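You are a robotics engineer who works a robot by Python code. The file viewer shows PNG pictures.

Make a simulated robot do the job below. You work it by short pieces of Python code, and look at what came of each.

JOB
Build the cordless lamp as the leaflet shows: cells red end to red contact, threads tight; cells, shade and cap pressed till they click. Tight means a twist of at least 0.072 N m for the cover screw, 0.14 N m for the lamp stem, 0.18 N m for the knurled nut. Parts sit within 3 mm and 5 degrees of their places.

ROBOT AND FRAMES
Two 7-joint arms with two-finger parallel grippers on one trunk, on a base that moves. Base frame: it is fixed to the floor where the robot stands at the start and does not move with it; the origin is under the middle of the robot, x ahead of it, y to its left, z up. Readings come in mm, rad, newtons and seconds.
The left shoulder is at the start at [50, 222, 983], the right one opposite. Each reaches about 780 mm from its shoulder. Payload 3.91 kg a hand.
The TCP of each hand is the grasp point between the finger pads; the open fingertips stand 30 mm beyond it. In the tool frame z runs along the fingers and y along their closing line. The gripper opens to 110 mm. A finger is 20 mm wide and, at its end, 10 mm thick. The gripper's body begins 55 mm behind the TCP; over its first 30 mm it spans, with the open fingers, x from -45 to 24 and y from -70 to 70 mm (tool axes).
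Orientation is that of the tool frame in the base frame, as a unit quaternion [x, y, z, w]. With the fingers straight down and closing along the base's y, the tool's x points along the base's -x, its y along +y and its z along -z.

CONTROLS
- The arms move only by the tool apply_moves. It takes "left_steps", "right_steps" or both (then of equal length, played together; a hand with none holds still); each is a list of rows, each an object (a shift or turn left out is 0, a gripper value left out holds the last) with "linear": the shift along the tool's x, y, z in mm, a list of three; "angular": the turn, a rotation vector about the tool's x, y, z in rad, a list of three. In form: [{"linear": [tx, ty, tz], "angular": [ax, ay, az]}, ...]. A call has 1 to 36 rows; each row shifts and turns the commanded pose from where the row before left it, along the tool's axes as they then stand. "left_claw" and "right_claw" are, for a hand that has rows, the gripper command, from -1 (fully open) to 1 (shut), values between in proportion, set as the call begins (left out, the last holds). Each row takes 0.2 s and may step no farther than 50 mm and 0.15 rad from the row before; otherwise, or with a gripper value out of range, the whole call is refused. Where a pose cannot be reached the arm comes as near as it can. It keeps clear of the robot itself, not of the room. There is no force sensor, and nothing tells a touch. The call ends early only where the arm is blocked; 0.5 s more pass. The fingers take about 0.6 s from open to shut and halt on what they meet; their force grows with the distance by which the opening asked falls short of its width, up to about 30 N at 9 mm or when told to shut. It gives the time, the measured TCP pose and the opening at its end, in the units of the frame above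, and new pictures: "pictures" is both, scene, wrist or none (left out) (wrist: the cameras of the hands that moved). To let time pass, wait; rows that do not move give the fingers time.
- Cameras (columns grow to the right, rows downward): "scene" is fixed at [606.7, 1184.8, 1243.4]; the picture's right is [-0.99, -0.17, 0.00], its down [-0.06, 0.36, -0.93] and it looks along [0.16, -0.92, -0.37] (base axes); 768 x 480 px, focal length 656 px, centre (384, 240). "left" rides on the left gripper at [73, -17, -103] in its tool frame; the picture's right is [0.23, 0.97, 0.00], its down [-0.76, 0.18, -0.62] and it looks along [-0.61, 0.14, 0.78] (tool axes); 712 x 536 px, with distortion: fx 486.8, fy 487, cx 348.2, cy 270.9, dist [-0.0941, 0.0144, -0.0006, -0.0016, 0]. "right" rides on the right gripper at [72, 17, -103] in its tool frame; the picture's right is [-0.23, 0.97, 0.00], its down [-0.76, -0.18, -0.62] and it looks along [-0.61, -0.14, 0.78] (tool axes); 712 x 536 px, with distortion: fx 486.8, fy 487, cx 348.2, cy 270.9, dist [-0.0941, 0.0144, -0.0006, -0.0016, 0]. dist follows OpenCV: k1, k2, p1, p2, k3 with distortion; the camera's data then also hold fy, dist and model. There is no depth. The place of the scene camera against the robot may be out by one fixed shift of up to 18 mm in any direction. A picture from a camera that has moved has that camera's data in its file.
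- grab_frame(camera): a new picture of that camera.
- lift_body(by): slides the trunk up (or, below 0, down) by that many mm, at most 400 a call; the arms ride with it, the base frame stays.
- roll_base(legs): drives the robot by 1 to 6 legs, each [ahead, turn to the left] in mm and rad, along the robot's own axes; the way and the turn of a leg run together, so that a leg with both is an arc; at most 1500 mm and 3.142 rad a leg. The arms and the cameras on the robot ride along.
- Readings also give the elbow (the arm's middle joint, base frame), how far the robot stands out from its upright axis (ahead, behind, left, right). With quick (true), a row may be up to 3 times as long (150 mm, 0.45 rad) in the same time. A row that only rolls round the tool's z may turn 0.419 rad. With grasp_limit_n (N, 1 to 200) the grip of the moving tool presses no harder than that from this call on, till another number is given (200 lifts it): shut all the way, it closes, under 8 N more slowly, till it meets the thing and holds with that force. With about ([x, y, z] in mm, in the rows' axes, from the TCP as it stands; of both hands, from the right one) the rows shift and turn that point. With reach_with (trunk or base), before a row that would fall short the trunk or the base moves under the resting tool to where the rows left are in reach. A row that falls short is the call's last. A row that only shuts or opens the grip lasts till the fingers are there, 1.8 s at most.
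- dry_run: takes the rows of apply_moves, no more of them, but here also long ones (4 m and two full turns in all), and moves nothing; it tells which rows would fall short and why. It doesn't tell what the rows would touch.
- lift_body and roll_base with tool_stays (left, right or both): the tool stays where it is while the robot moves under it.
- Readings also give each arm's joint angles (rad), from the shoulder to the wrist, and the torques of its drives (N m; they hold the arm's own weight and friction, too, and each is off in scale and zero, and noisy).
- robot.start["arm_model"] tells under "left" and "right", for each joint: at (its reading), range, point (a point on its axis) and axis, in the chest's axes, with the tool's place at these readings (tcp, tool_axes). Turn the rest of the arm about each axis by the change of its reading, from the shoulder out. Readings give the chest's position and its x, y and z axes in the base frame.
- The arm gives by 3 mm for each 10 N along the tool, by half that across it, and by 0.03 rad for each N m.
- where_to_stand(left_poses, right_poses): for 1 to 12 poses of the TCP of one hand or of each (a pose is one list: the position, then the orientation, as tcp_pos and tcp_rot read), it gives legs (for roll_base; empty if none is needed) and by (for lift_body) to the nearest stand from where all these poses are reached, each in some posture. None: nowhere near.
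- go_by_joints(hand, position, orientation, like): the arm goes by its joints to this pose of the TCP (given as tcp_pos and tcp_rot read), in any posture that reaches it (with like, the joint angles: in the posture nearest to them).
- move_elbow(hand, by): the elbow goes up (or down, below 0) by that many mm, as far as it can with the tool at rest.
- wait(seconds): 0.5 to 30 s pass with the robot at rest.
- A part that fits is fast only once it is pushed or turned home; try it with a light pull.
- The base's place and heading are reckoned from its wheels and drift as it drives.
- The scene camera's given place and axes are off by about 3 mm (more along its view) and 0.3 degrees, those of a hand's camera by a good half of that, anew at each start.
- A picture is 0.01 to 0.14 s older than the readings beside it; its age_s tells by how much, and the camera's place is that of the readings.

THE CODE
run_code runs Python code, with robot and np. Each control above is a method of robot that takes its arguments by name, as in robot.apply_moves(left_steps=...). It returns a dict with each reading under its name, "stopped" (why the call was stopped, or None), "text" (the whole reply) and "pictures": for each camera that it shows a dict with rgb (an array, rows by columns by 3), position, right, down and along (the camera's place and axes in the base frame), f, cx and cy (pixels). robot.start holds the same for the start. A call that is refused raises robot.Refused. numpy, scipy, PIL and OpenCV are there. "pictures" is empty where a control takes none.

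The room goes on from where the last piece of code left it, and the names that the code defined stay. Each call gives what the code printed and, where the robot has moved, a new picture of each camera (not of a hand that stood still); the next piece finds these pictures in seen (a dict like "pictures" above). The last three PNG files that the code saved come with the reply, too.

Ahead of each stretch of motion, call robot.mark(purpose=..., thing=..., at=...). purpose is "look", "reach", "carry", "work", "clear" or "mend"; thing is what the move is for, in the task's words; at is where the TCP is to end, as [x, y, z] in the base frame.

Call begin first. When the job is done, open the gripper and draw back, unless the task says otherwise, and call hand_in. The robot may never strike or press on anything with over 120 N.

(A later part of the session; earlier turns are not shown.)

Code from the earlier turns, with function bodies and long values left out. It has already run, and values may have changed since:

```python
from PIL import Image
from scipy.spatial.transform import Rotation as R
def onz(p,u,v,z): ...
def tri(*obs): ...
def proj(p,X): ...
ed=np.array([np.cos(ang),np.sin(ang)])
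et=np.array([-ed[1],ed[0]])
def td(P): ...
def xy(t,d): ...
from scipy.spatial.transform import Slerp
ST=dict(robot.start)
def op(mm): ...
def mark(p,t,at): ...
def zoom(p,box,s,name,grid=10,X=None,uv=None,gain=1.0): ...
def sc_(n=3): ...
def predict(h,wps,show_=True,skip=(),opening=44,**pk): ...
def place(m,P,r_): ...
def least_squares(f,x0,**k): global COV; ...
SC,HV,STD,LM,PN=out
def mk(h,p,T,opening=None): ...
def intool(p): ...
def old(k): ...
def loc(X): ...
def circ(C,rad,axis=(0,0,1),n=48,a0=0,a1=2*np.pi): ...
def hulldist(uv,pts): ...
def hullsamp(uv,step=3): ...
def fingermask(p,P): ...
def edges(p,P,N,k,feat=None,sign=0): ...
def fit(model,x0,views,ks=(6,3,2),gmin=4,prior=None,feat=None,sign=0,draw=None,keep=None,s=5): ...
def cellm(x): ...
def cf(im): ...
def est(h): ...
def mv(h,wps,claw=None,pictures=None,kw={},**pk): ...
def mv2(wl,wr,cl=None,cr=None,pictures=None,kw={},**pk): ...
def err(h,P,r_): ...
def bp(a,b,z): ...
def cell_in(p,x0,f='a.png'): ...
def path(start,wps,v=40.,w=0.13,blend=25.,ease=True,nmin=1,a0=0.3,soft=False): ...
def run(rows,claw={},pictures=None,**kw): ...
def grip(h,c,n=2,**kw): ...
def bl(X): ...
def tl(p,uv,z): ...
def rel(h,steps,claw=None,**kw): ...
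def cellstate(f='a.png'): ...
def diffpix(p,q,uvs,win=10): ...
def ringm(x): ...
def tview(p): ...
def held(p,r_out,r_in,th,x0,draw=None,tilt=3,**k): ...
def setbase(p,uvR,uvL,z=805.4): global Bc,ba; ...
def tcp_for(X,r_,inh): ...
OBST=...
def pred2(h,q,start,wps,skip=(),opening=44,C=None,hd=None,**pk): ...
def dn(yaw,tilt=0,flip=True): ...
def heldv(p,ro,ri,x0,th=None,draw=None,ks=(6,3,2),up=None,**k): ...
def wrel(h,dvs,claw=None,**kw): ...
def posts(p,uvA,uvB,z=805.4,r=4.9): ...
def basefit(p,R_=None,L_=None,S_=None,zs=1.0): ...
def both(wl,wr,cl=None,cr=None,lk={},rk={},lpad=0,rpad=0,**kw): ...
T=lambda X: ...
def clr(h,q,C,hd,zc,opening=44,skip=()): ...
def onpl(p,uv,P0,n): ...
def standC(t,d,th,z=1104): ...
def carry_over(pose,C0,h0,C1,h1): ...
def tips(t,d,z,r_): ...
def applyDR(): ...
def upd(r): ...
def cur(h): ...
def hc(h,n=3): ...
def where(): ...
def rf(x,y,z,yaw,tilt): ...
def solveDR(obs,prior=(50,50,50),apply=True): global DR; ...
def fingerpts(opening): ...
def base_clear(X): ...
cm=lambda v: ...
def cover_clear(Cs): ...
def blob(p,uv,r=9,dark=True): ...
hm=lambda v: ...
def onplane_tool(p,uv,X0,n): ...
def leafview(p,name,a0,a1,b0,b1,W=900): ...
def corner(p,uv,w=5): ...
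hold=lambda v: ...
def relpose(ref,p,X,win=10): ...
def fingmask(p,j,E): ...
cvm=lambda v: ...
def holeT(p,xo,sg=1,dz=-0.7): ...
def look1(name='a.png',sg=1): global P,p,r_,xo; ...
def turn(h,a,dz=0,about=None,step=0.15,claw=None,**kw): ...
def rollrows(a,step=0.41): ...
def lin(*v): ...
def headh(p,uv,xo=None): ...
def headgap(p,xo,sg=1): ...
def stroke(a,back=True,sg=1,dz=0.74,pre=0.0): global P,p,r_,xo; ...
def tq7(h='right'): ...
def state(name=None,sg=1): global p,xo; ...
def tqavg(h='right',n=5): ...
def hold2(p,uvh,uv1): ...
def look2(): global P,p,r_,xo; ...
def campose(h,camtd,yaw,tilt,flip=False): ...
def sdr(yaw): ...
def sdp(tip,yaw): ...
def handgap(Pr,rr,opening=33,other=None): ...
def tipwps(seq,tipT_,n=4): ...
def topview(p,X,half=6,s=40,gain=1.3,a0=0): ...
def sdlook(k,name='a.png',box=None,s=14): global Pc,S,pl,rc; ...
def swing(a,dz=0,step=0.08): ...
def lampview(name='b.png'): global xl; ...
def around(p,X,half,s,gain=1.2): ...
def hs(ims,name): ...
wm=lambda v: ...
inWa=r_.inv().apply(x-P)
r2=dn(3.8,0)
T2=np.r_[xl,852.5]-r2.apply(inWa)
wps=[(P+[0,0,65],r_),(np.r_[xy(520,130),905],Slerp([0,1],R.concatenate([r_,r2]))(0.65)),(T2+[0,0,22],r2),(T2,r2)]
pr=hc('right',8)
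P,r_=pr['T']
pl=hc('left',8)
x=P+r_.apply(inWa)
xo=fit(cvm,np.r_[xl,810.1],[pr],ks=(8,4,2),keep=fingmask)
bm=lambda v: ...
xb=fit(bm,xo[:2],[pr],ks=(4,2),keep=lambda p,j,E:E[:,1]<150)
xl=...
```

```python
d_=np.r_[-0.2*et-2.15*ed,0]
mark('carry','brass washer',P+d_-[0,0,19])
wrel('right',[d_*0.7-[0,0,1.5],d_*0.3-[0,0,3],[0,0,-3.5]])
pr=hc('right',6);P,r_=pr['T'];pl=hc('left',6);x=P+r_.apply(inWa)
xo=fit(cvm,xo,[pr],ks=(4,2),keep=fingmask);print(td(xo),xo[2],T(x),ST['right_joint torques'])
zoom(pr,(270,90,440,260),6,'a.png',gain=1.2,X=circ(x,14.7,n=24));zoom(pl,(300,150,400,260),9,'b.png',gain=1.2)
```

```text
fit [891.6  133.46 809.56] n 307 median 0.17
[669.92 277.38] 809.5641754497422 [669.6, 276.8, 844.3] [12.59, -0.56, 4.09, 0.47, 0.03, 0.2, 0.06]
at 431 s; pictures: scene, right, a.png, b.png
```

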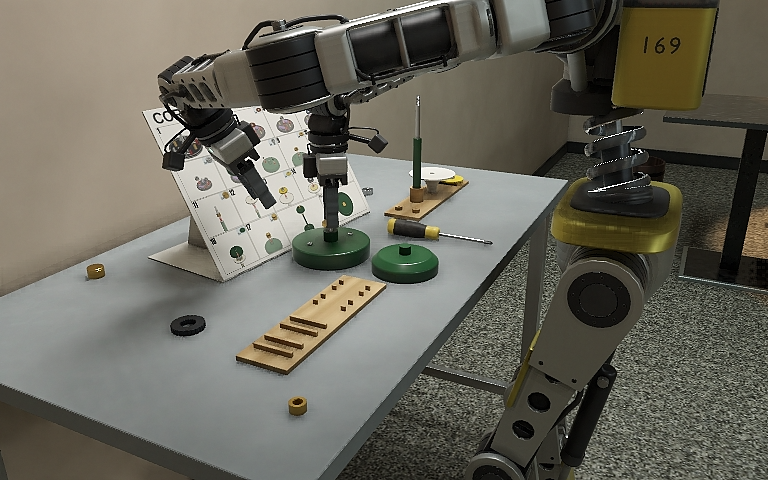

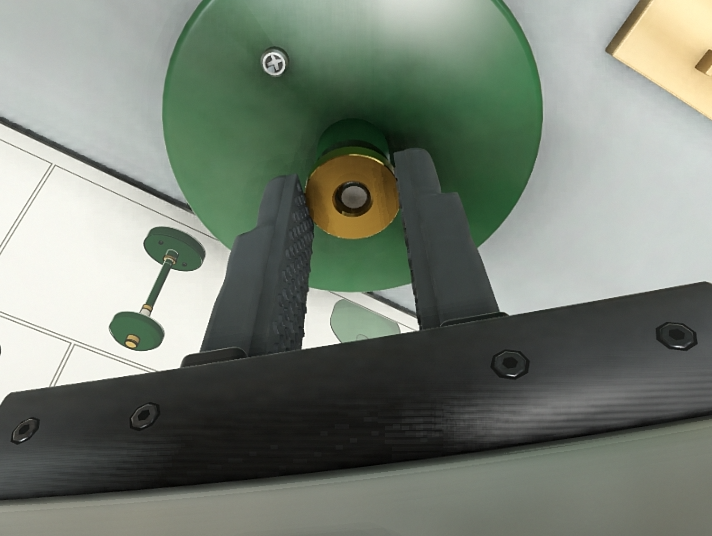

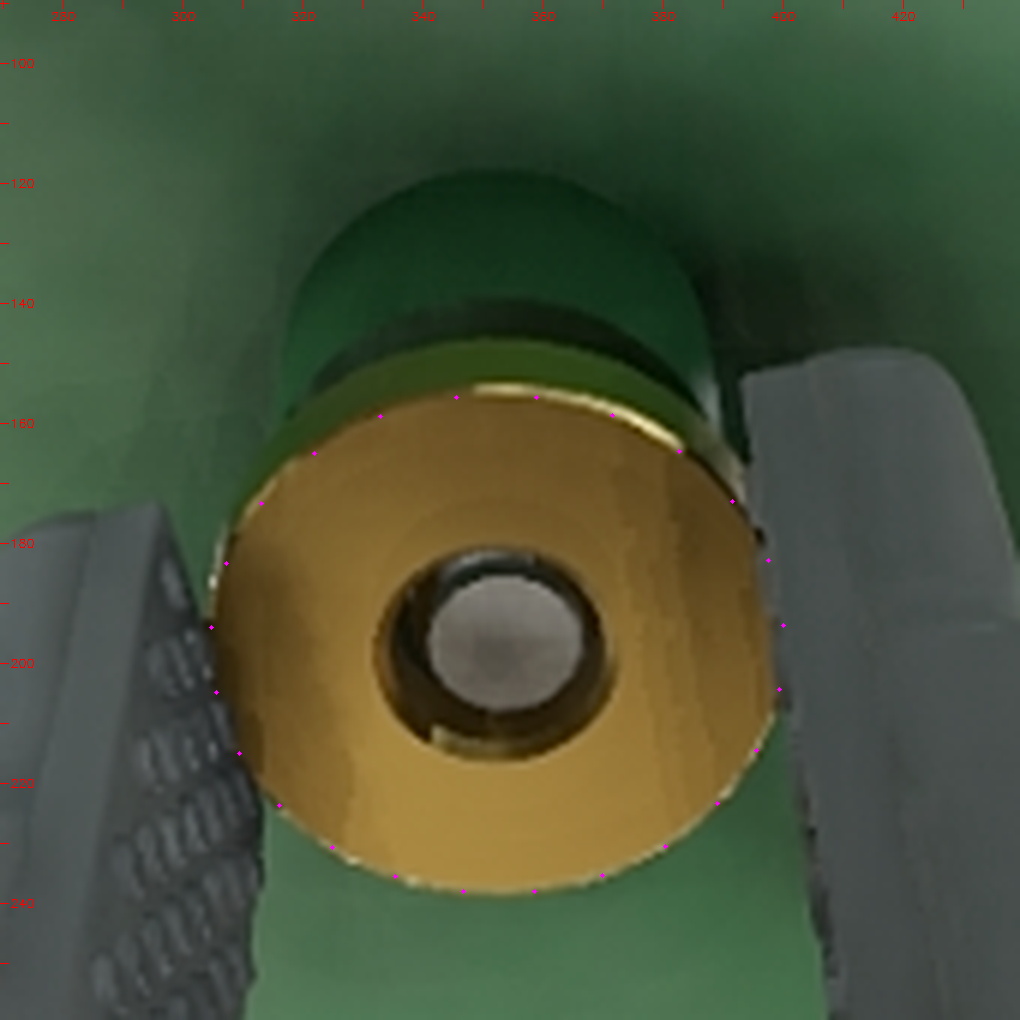

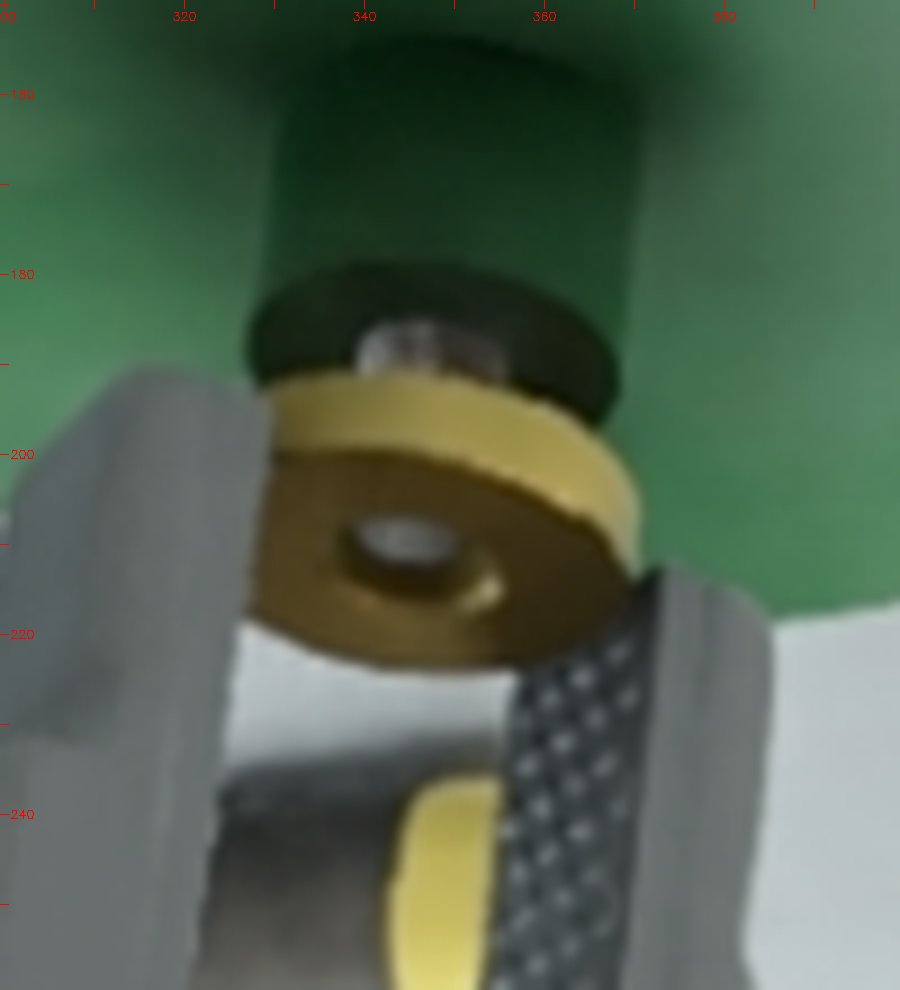

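```python
mark('carry','brass washer',P-[0,0,11.7])
wrel('right',[[0.3,0.2,-4],[0.2,0,-5],[0,0,-2.7]])
pr=hc('right',4);P,r_=pr['T'];xo=fit(cvm,xo,[pr],ks=(4,2),keep=fingmask);print(td(xo),xo[2],T(P+r_.apply(inWa)))
imA=zoom(pr,(280,110,430,260),4,None,gain=1.2)
mark('clear','brass washer',P+[0,0,60])
grip('right',op(40),n=2)
Sx=xy(336,260);rS=dn(3.6,0);HS=np.r_[Sx,1062]
wps=[(P+[0,0,70],r_),(np.r_[xy(500,265),1066],rS),(HS,rS)]
predict('right',wps,opening=40,skip=('base',))
Image.fromarray(imA).save('a.png')
```

```text
fit [891.28 133.04 809.93] n 326 median 0.17
[669.43 277.2 ] 809.9314639675265 [669.2, 276.6, 834.9]
opening 40.2
q end [ 1.54  1.07 -1.41  1.96 -1.53  1.71 -2.67] min [ 1.27 -0.02 -1.68  1.23 -1.82  1.38 -2.67] max [ 1.57  1.07 -1.41  1.97 -1.53  1.71 -2.3 ] err 0.0 swivel 1.66 {'leaf': 71, 'wall': 340, 'stem': 16, 'white': 199, 'shade': 59, 'cover': 34, 'nut': 255, 'cap': 365, 'ring': 276, 'sleeve': 407, 'handle': 121, 'fin': 179}
at 433 s; pictures: scene, right, a.png
```

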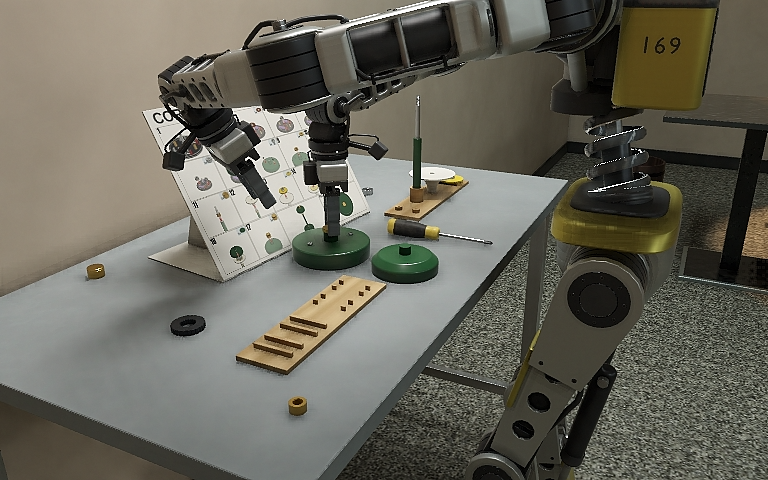

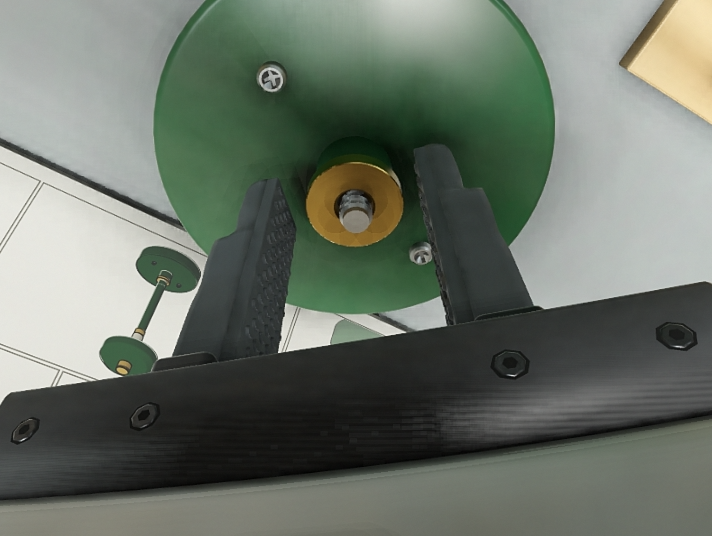

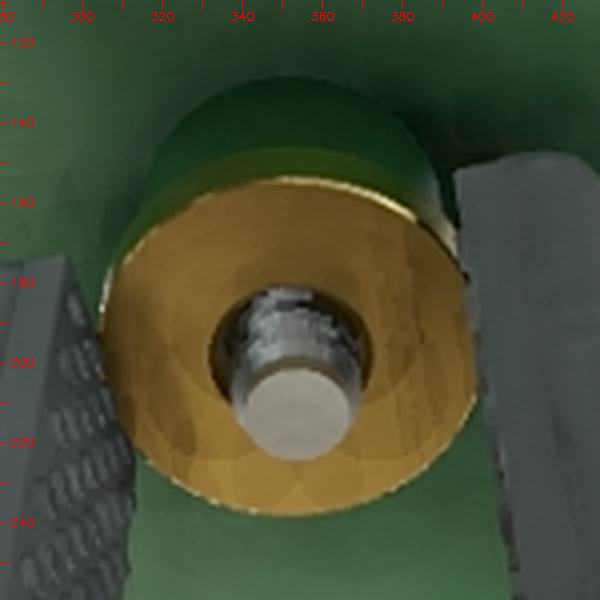

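```python
HS=np.r_[Sx,1066];wps=[(P+[0,0,70],r_),(np.r_[xy(490,265),1070],rS),(HS,rS)]
mark('reach','lamp stem',HS)
mv('right',wps,blend=25,claw=op(36))
pr=hc('right',8);pl=hc('left',8);S=sc_(8);P,r_=pr['T']
XS=[np.r_[Sx,z] for z in (815,925,995,1015)]
zoom(pr,(280,10,430,220),5,'a.png',gain=1.2,X=XS);zoom(pl,(300,140,400,230),9,'b.png',gain=1.2);zoom(S,(385,30,455,210),6,'c.png',X=XS+[P+r_.apply([0,0,30])],gain=1.3);print(ST['right_joint angles'],ST['chest position'])
```

```text
[1.534, 1.07, -1.386, 1.962, -1.529, 1.716, -2.677] [456.6, 183.9, 1213.9]
at 436 s; pictures: scene, right, a.png, b.png, c.png
```

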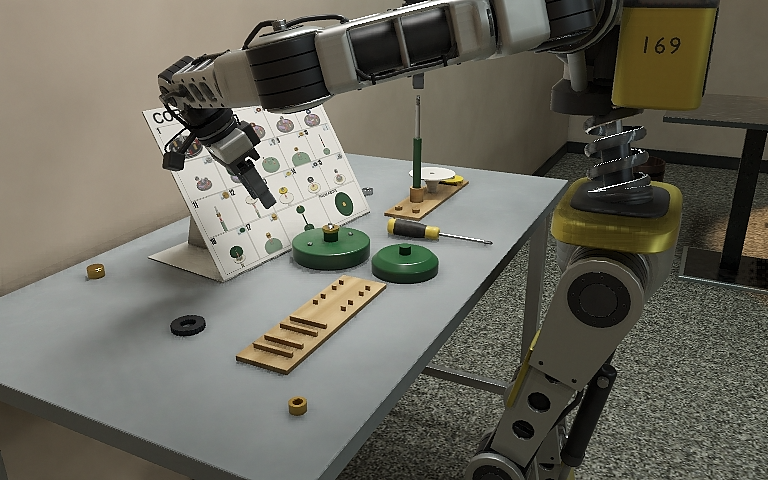

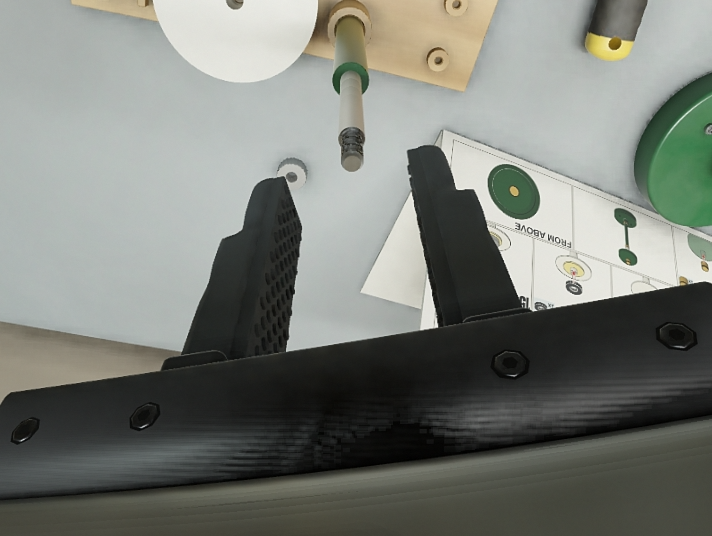

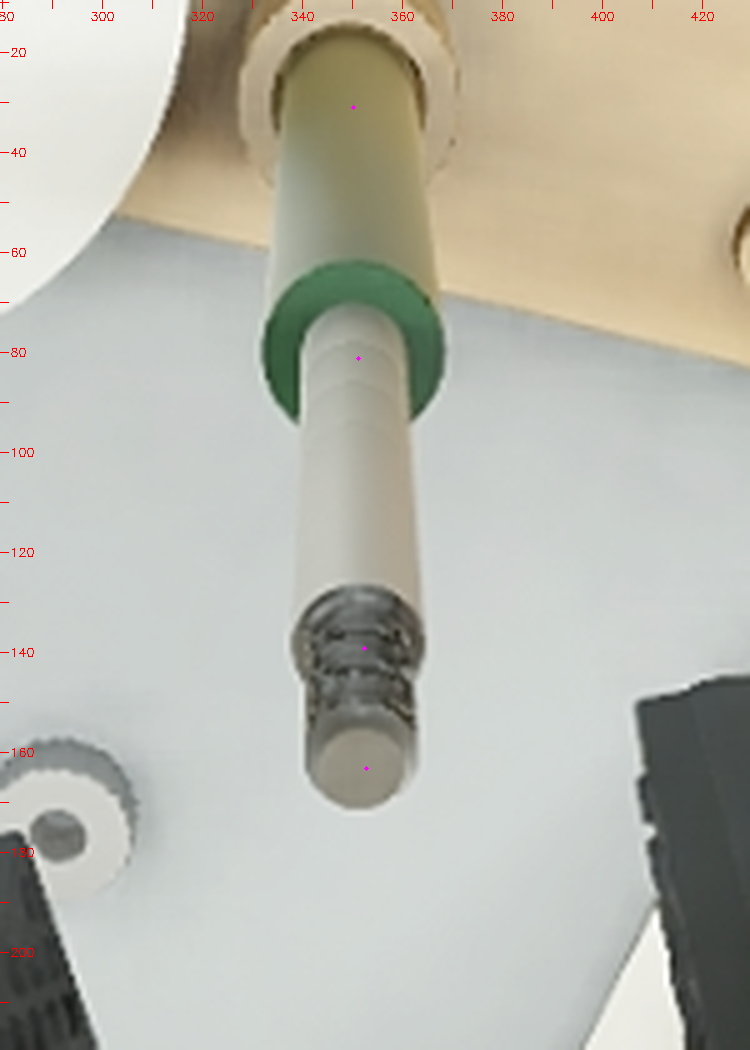

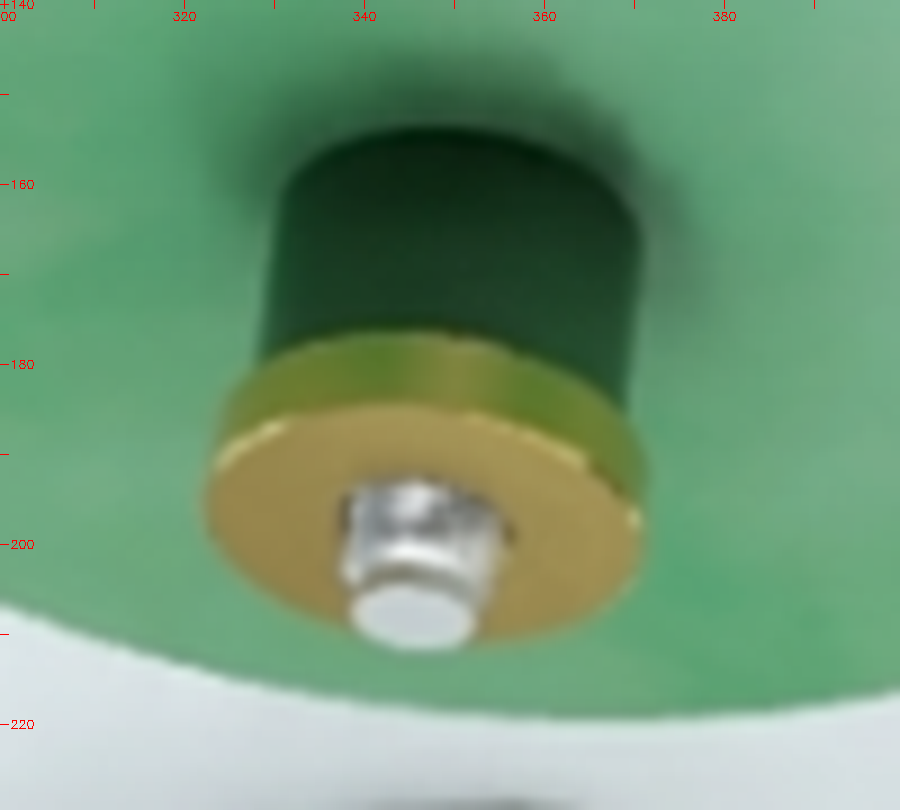

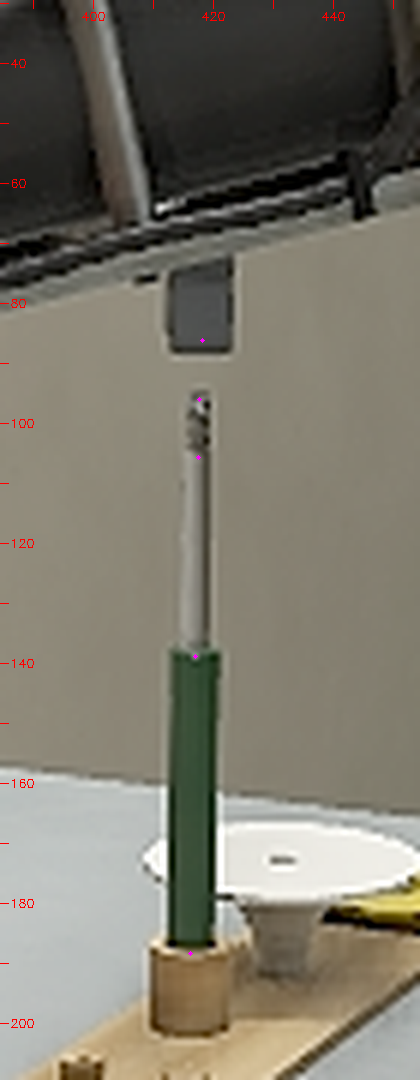

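```python
A_=[onz(pr,*uv,z) for uv,z in (((351.7,163),1015),((351.1,138.6),995),((350.2,80.2),925),((349.3,30.3),815))];print([T(a) for a in A_])
Sx=np.mean([a[:2] for a in A_[:3]],0);GS=np.r_[Sx,977]
pHS=pr;mark('reach','lamp stem',GS)
mv('right',[(GS,rS)],v=30,claw=op(30))
pr=hc('right',6);P,r_=pr['T'];print(P-GS,(rS.inv()*r_).as_rotvec())
zoom(pr,(260,30,450,380),3,'a.png',gain=1.2,X=[np.r_[Sx,z] for z in (815,925,995,1015)]);S=sc_(6);zoom(S,(385,60,455,210),7,'b.png',gain=1.3)
```

```text
[[335.7, 260.1, 1015.0], [335.5, 259.9, 995.0], [335.5, 259.6, 925.0], [335.4, 259.8, 815.0]]
[ 0.09  0.34 -0.67] [ 0. -0. -0.]
at 437 s; pictures: scene, right, a.png, b.png
```

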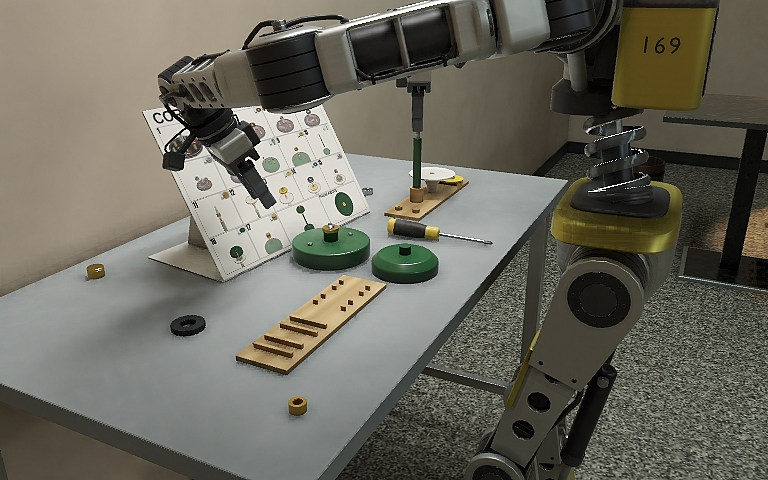

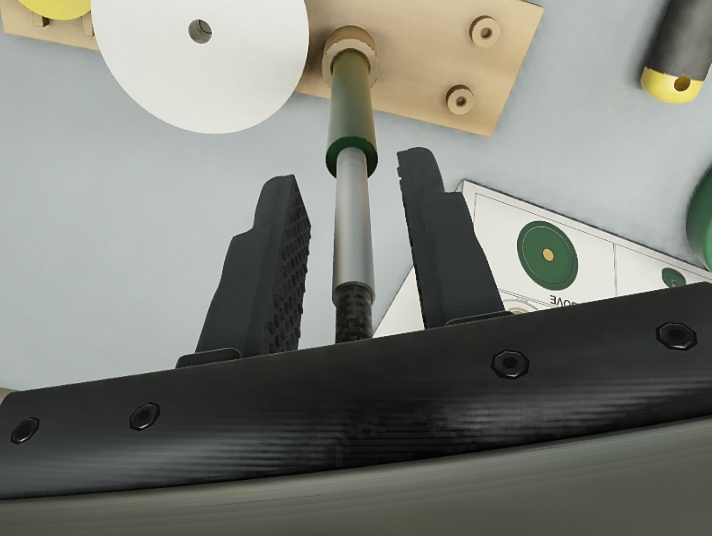

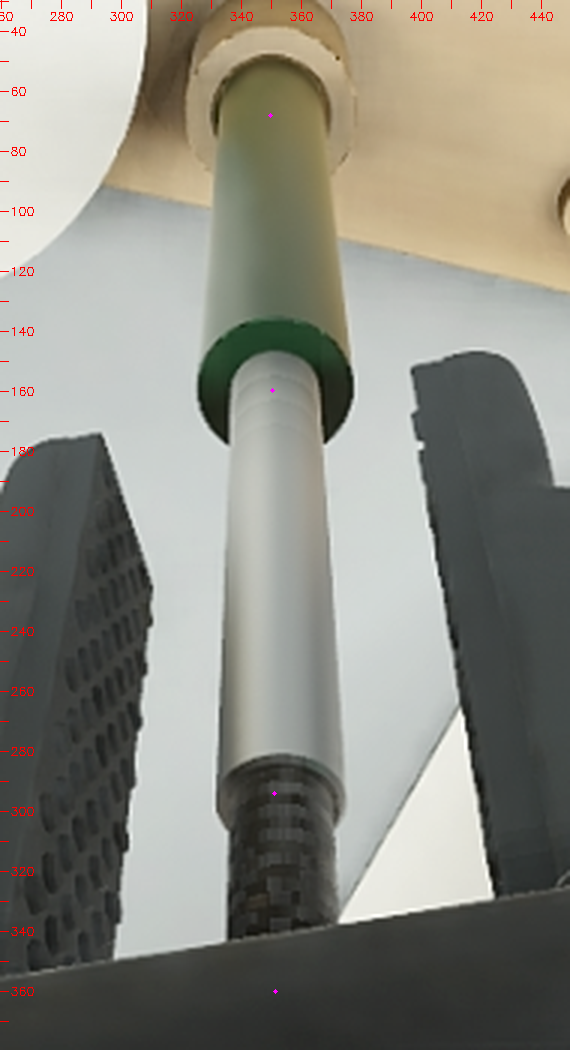

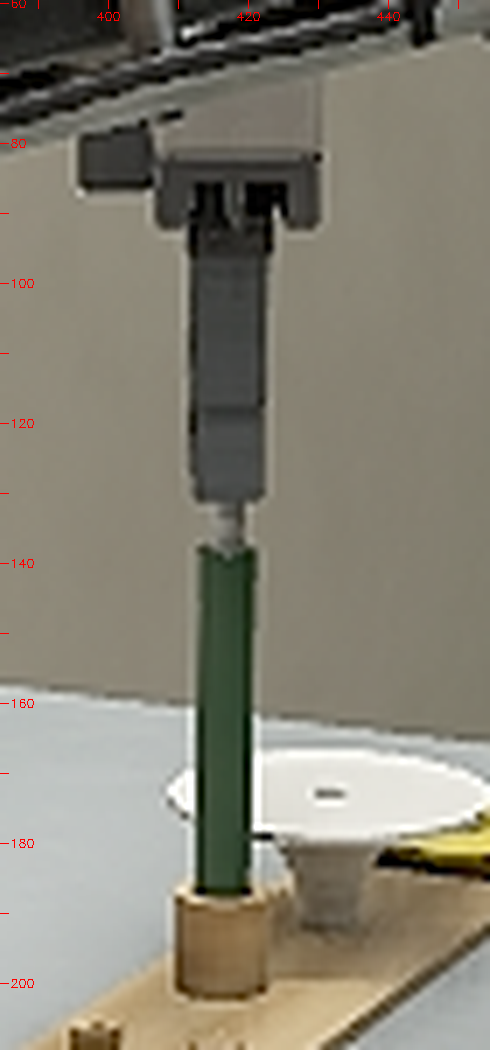

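```python
for a,b in (((351.1,138.6),(353.3,297.8)),((350.2,80.2),(351.4,159.3)),((349.3,30.3),(350.1,66.5))):
    X,e=tri((pHS,*a),(pr,*b));print(T(X),e,r_.inv().apply(X-P))
x=fit(lambda v:[circ(v[:3],v[3])],[*Sx,925,9],[pr],ks=(4,2),keep=lambda p,j,E:E[:,1]<172,prior=[3,3,0.3,1]);print(r_.inv().apply(x[:3]-P))
```

```text
[335.6, 258.7, 997.6] [0.31, 0.31] [  1.13   0.18 -21.24]
[335.6, 259.4, 925.7] [0.24, 0.24] [ 0.64 -0.   50.67]
[336.0, 261.3, 807.4] [0.2, 0.2] [ -1.03  -0.5  168.97]
fit [ 773.99 -179.58  925.      9.06] n 57 median 0.18
[ 0.08  0.1  51.33]
at 437 s; pictures: none, as the robot has not moved
```

```python
grip('right',1,n=2)
pr=hc('right',6);P,r_=pr['T'];pSt0=pr
x=fit(lambda v:[circ(v[:3],v[3])],[*Sx,925.5,9],[pr],ks=(4,2),keep=lambda p,j,E:E[:,1]<152,prior=[3,3,0.3,0.1]);inSt=r_.inv().apply(x[:3]-P);print(inSt)
botT=r_.inv().apply(np.r_[x[:2],786]-P);print(botT)
OBST.pop('stem',None)
xl=fit(lambda v:[np.vstack([circ([v[0],v[1],810.1],12.65),circ([v[0],v[1],827],12.65)])],xl,[pl],ks=(4,2),keep=lambda p,j,E:E[:,1]<175);print(td(xl),T(onz(pl,345.4,208,840.8)))
r3=dn(4.1,0);T3=np.r_[xy(669.6,277.2),851]-r3.apply(botT)
wps=[(P+[0,0,45],r_),(P+[0,0,85]+30*np.r_[et,0],r_),(T3+[0,0,20]-15*np.r_[et,0],r3),(T3,r3)]
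predict('right',wps,opening=10);pth=path((P,r_),wps,blend=12,soft=True);print([T(a+b.apply(botT)) for a,b in pth])
print([round(handgap(np.r_[xy(669.6,277.2),1024],dn(y,0),10)) for y in np.arange(0,6.3,0.5)])
```

```text
opening 9.1
fit [ 773.74 -179.84  925.5     9.01] n 36 median 0.11
[ 0.37 -0.19 50.83]
[  0.66  -0.32 190.33]
fit [890.5  132.33] n 35 median 0.19
[668.51 276.67] [668.1, 276.5, 840.8]
q end [ 1.54  0.01 -1.47  1.35 -1.62  1.66 -2.73] min [ 1.38  0.01 -1.47  1.35 -1.67  1.56 -2.73] max [ 1.57  1.07 -1.38  1.98 -1.54  1.72 -2.53] err 0.0 swivel 1.67 {'leaf': 156, 'wall': 330, 'white': 128, 'shade': 196, 'cover': 202, 'nut': 194, 'base': 168, 'cap': 425, 'ring': 358, 'sleeve': 478, 'handle': 212, 'fin': 209}
[[335.7, 259.7, 787.4], [335.7, 259.7, 790.7], [335.7, 259.7, 797.4], [335.7, 259.7, 810.7], [338.9, 259.7, 834.0], [361.3, 259.7, 864.6], [397.6, 261.6, 871.0], [435.4, 263.9, 871.0], [473.3, 266.2, 871.0], [511.2, 268.5, 871.0], [549.0, 270.8, 871.0], [586.9, 273.1, 871.0], [624.8, 275.4, 871.0], [654.5, 277.1, 867.9], [666.2, 277.2, 855.6], [669.6, 277.2, 851.0]]
[92, 88, 81, 93, 88, 92, 89, 96, 102, 96, 90, 91, 88]
at 438 s; pictures: scene, right
```

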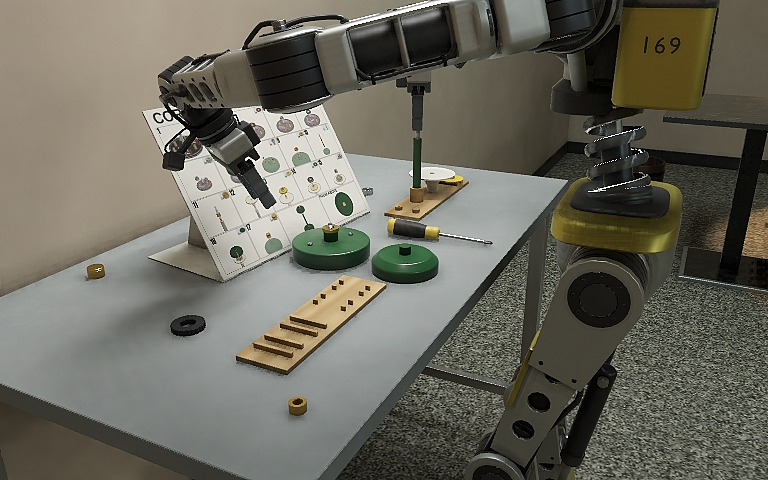

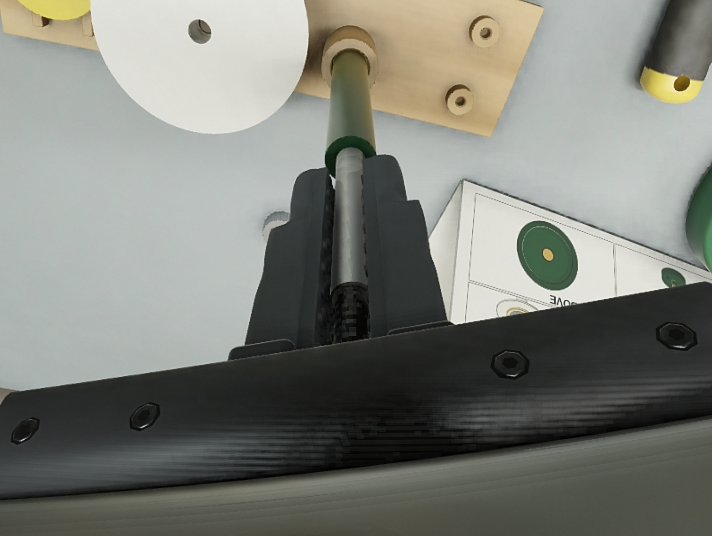

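```python
r3=dn(4.2,0);T3=np.r_[xy(669.6,277.2),850]-r3.apply(botT)
wps=[(P+[0,0,56],r_),(P+[0,0,85]+30*np.r_[et,0],r_),(T3+[0,0,18]-15*np.r_[et,0],r3),(T3,r3)]
mark('carry','lamp stem',T3)
mv('right',wps,blend=12,soft=True)
def stemlook():
    global pr,pl,P,r_,S
    pr=hc('right',6);P,r_=pr['T'];pl=hc('left',8);b=P+r_.apply(botT)
    print(T(b),ST['right_opening'],ST['right_joint angles'],ST['right_joint torques'])
    zoom(pr,(290,10,410,130),7,'a.png',gain=1.3,X=circ(b,9,n=16));zoom(pl,(305,170,390,270),9,'b.png',gain=1.2,X=circ(b,9,n=16))
stemlook();S=sc_(8);zoom(S,(305,180,355,250),12,'c.png',gain=1.3)
```

```text
[670.1, 278.2, 851.3] 8.8 [1.553, 0.005, -1.482, 1.346, -1.607, 1.655, -2.827] [13.06, -0.34, 5.44, -0.27, 0.01, -0.22, 0.04]
at 442 s; pictures: scene, right, a.png, b.png, c.png
```

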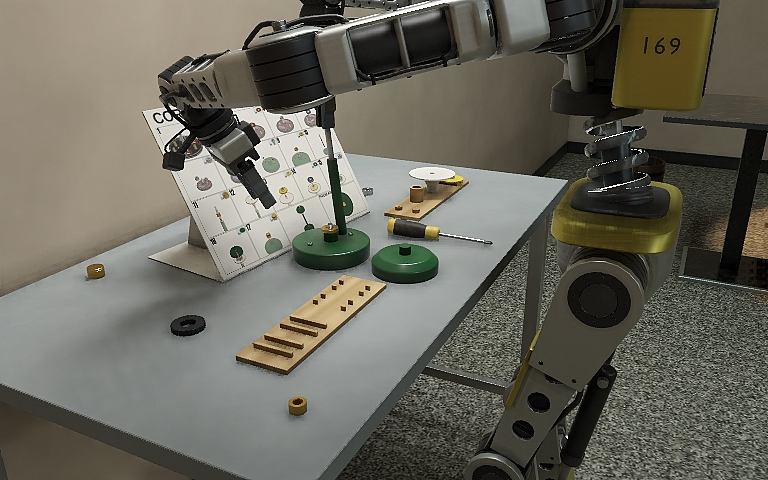

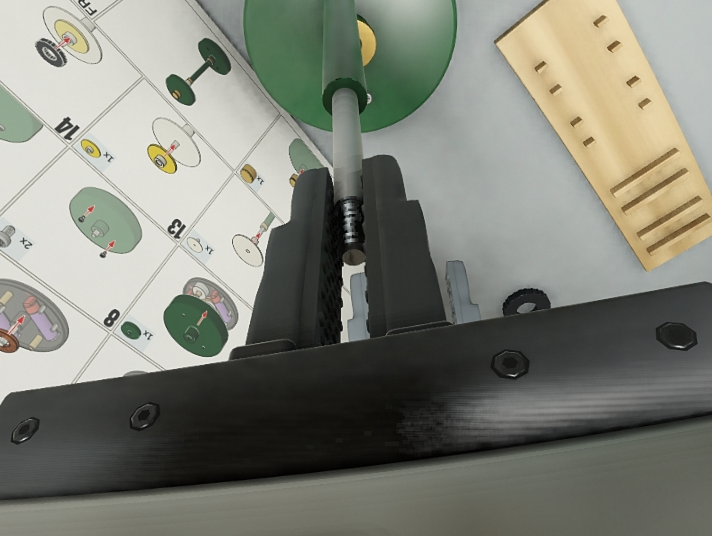

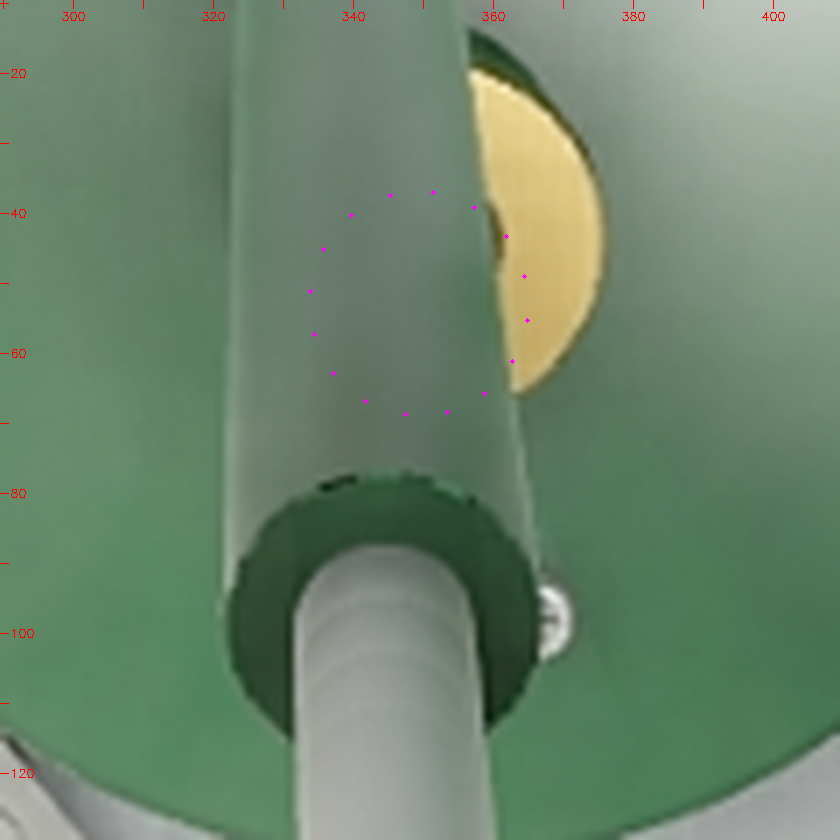

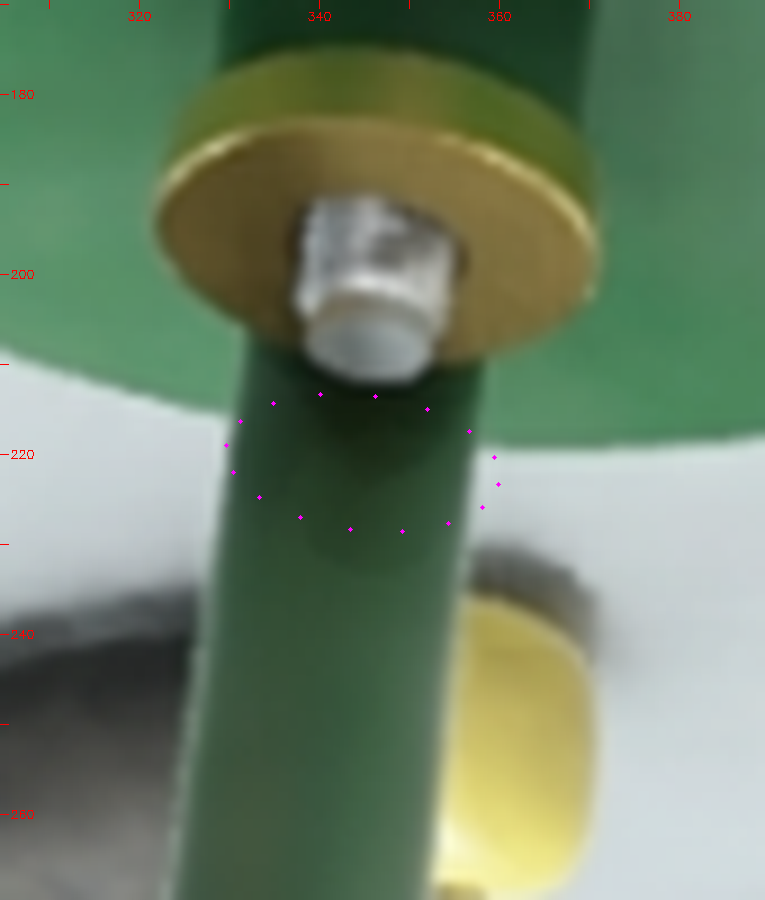

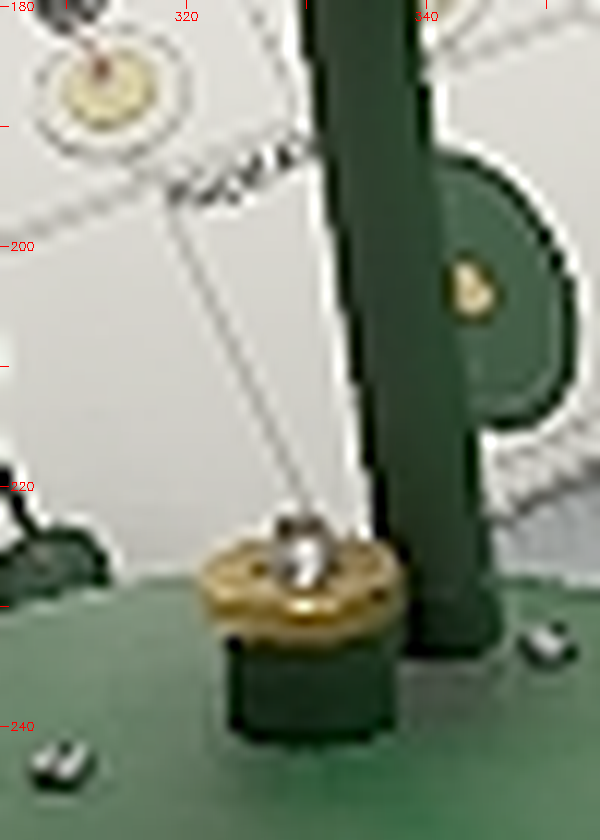

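```python
def cylpts(a,b,r,n=24):
    a=np.array(a);b=np.array(b);u=(b-a)/np.linalg.norm(b-a);e1=np.cross(u,[0,1,0.01]);e1/=np.linalg.norm(e1);e2=np.cross(u,e1);t=np.linspace(0,2*np.pi,n,endpoint=False)
    c=r*(np.cos(t)[:,None]*e1+np.sin(t)[:,None]*e2);return np.vstack([a+c,b+c])
def disc(a,u,r,n=36): return cylpts(a,np.array(a)+np.array(u)*1e-3,r,n)[:n]
x0=onz(pr,344.3,99.5,953)
x=fit(lambda v:[disc(v[:3],r_.apply([-0.12,0,-1]),9.03)],x0,[pr],ks=(4,2),keep=lambda p,j,E:E[:,1]<112);print('tube top',T(x),r_.inv().apply(x-P))
zoom(S,(305,90,365,250),6,'a.png',gain=1.3,X=[x]);zoom(pl,(280,150,420,370),4,'b.png',gain=1.2);zoom(pr,(300,150,400,290),7,'c.png',gain=1.5)
for uv in ((333,158.5),(342.3,232.5)):print([T(onz(S,*uv,z)) for z in ((950,955) if uv[1]<200 else (810,813,816,819))])
print([T(onz(pr,353.3,257.5,z)) for z in (1038,1042,1046)])
```

```text
fit [886.76 127.81 952.22] n 49 median 0.24
tube top [663.1, 274.5, 952.2] [ 8.73 -0.56 89.38]
[[643.2, 282.8, 950.0], [659.9, 272.7, 955.0]]
[[632.2, 274.7, 810.0], [638.9, 270.7, 813.0], [645.7, 266.6, 816.0], [652.5, 262.6, 819.0]]
[[675.9, 282.2, 1038.0], [673.6, 280.2, 1042.0], [671.4, 278.2, 1046.0]]
at 442 s; pictures: a.png, b.png, c.png
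```

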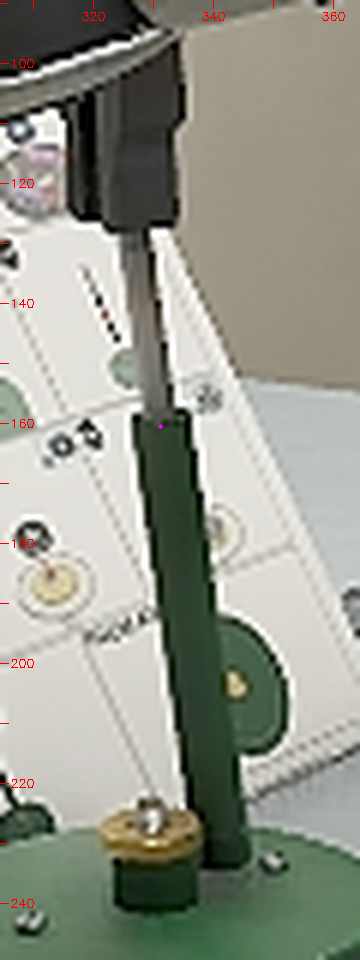

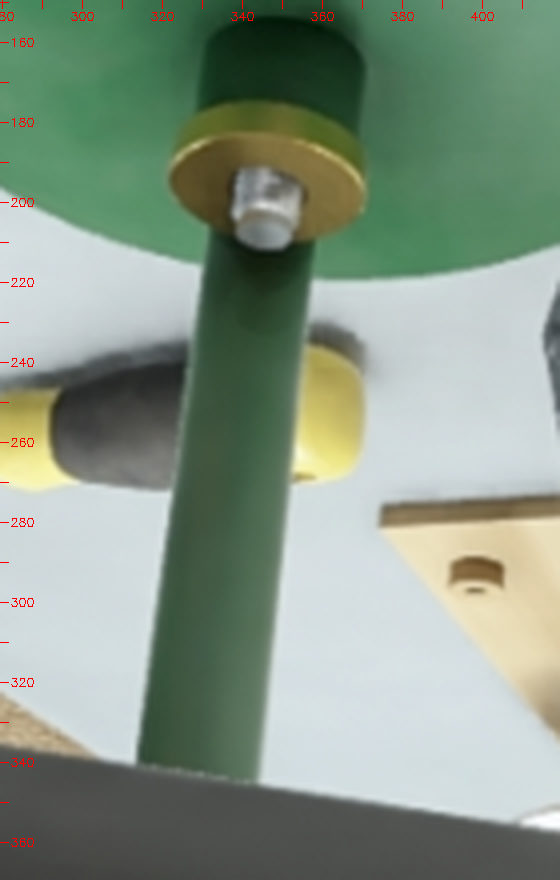

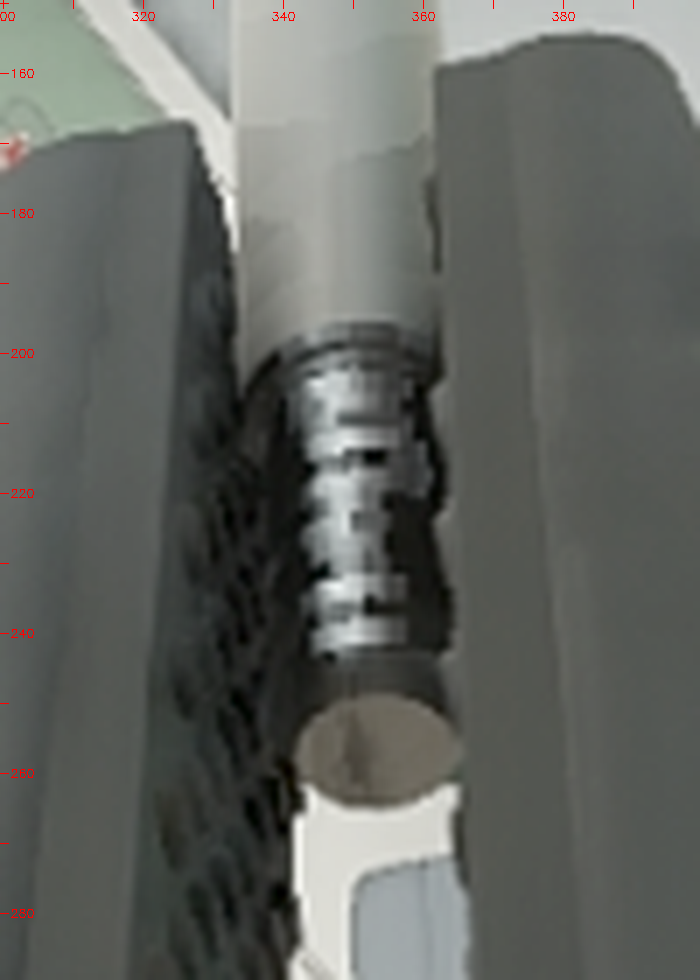

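```python
S_old=S
topW=onz(pr,353.3,257.5,1042.0);u_=(topW-x)/np.linalg.norm(topW-x);print(u_,np.linalg.norm(topW-x),np.arccos(u_[2]))
bot=np.r_[xy(645.5,266.4),815.8];u_=(x-bot)/np.linalg.norm(x-bot);print(u_,np.linalg.norm(x-bot),np.arccos(u_[2]))
piv=x+u_*65;d_=np.r_[(bot-piv)[:2],0];print(T(piv),d_,r_.inv().apply(d_))
mark('mend','lamp stem',P+d_-[0,0,6])
wrel('right',[-u_*3,-u_*2.5,-u_*1.3,d_*0.15,d_*0.3+[0,0,0.3],d_*0.35+[0,0,0.3],d_*0.2])
pr=hc('right',6);P,r_=pr['T'];pl=hc('left',8);S=sc_(8)
x=fit(lambda v:[circ(v[:3],9.03)],P+r_.apply([0,0,89.5]),[pr],ks=(10,5,2),keep=lambda p,j,E:E[:,1]<proj(p,P+r_.apply([0,0,89.5]))[0][1]+12,prior=[5,5,2]);print('tube top',T(x),r_.inv().apply(x-P),ST['right_joint torques'])
zoom(S,(305,90,365,250),6,'a.png',gain=1.3,X=[np.r_[x[:2],z] for z in (810,850,900,950,1000)]);zoom(pr,(290,0,410,290),3.4,'c.png',gain=1.5,X=[np.r_[x[:2],z] for z in (810,850,900,950,1000)])
```

```text
[0.1  0.09 0.99] 90.57584066461513 0.1329001026226392
[0.09 0.1  0.99] 137.7867453030049 0.14081738143385397
[671.4, 278.3, 1016.6] [-19.14 -21.07   0.  ] [28.36 -2.38  0.04]
fit [873.87 118.47 947.24] n 26 median 0.53
tube top [650.3, 265.0, 947.2] [-2.31  2.87 89.53] [11.48, 1.02, 4.07, -0.85, 0.08, 0.42, -0.02]
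at 444 s; pictures: scene, right, a.png, c.png
```

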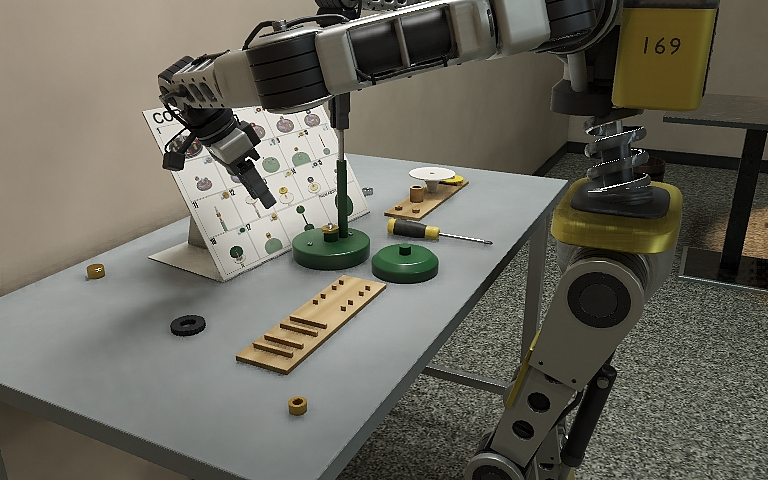

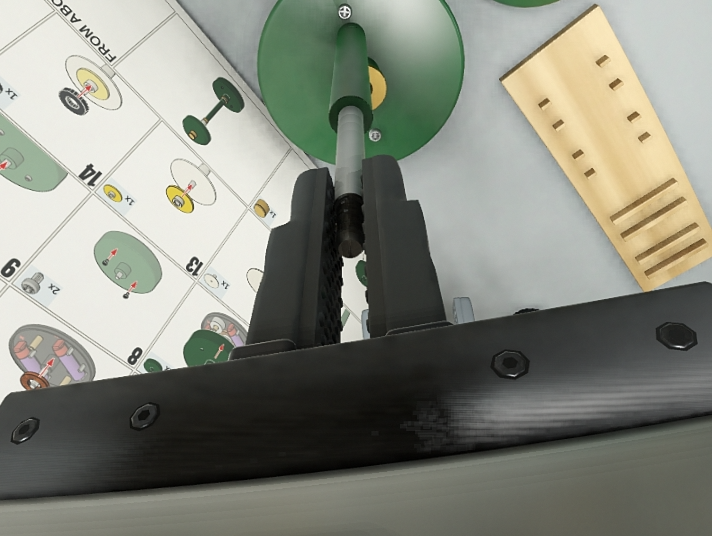

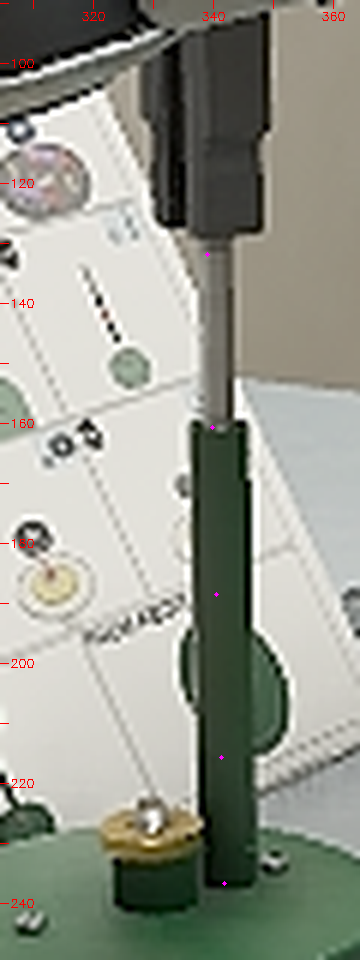

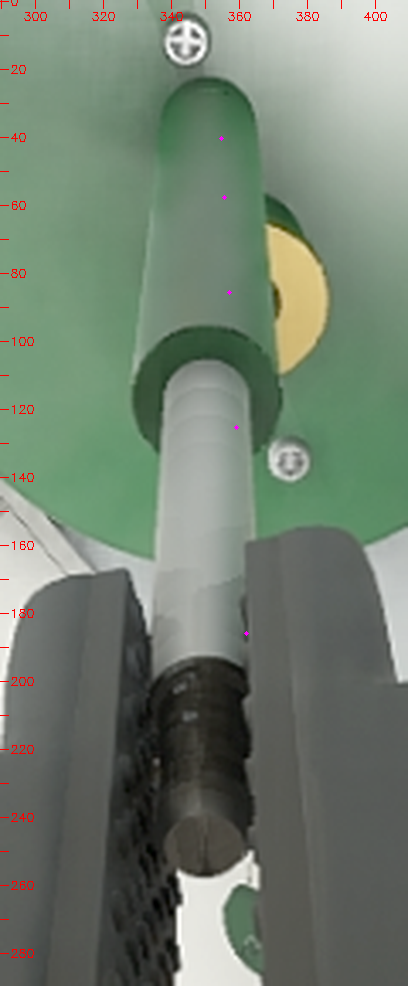

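```python
x=fit(lambda v:[circ(v[:3],9.03)],onz(pr,350.3,117.5,947.3),[pr],ks=(4,2),keep=lambda p,j,E:E[:,1]<130,prior=[5,5,1]);print('tube top',T(x),r_.inv().apply(x-P))
b=fit(lambda v:[circ([v[0],v[1],809.7],9.03)],onz(pr,351,37,809.7)[:2],[pr],ks=(4,2),keep=lambda p,j,E:E[:,1]<37,gmin=2);print('foot',td(b),r_.inv().apply(np.r_[b,809.7]-P))
tpW=onz(pr,349.7,248,x[2]+90.3);print('top',T(tpW),r_.inv().apply(tpW-P))
print('axis in tool of vertical',r_.inv().apply([0,0,-1]))
S0_=dict(SC);S0_['rgb']=S['rgb'];hs([zoom(S,(380,160,480,225),6,None),zoom(dict(rgb=np.array(Image.open('c.png'))) if False else S_old,(380,160,480,225),6,None)],'a.png')
```

```text
fit [873.42 114.26 947.35] n 51 median 0.14
tube top [646.1, 265.8, 947.4] [ 0.9   0.1  89.39]
fit [873.39 115.27] n 24 median 0.06
foot [647.08 265.52] [  1.27   0.75 227.04]
top [645.6, 266.3, 1037.7] [ 0.45 -0.48 -0.91]
axis in tool of vertical [ 0.01 -0.    1.  ]
at 444 s; pictures: a.png
```

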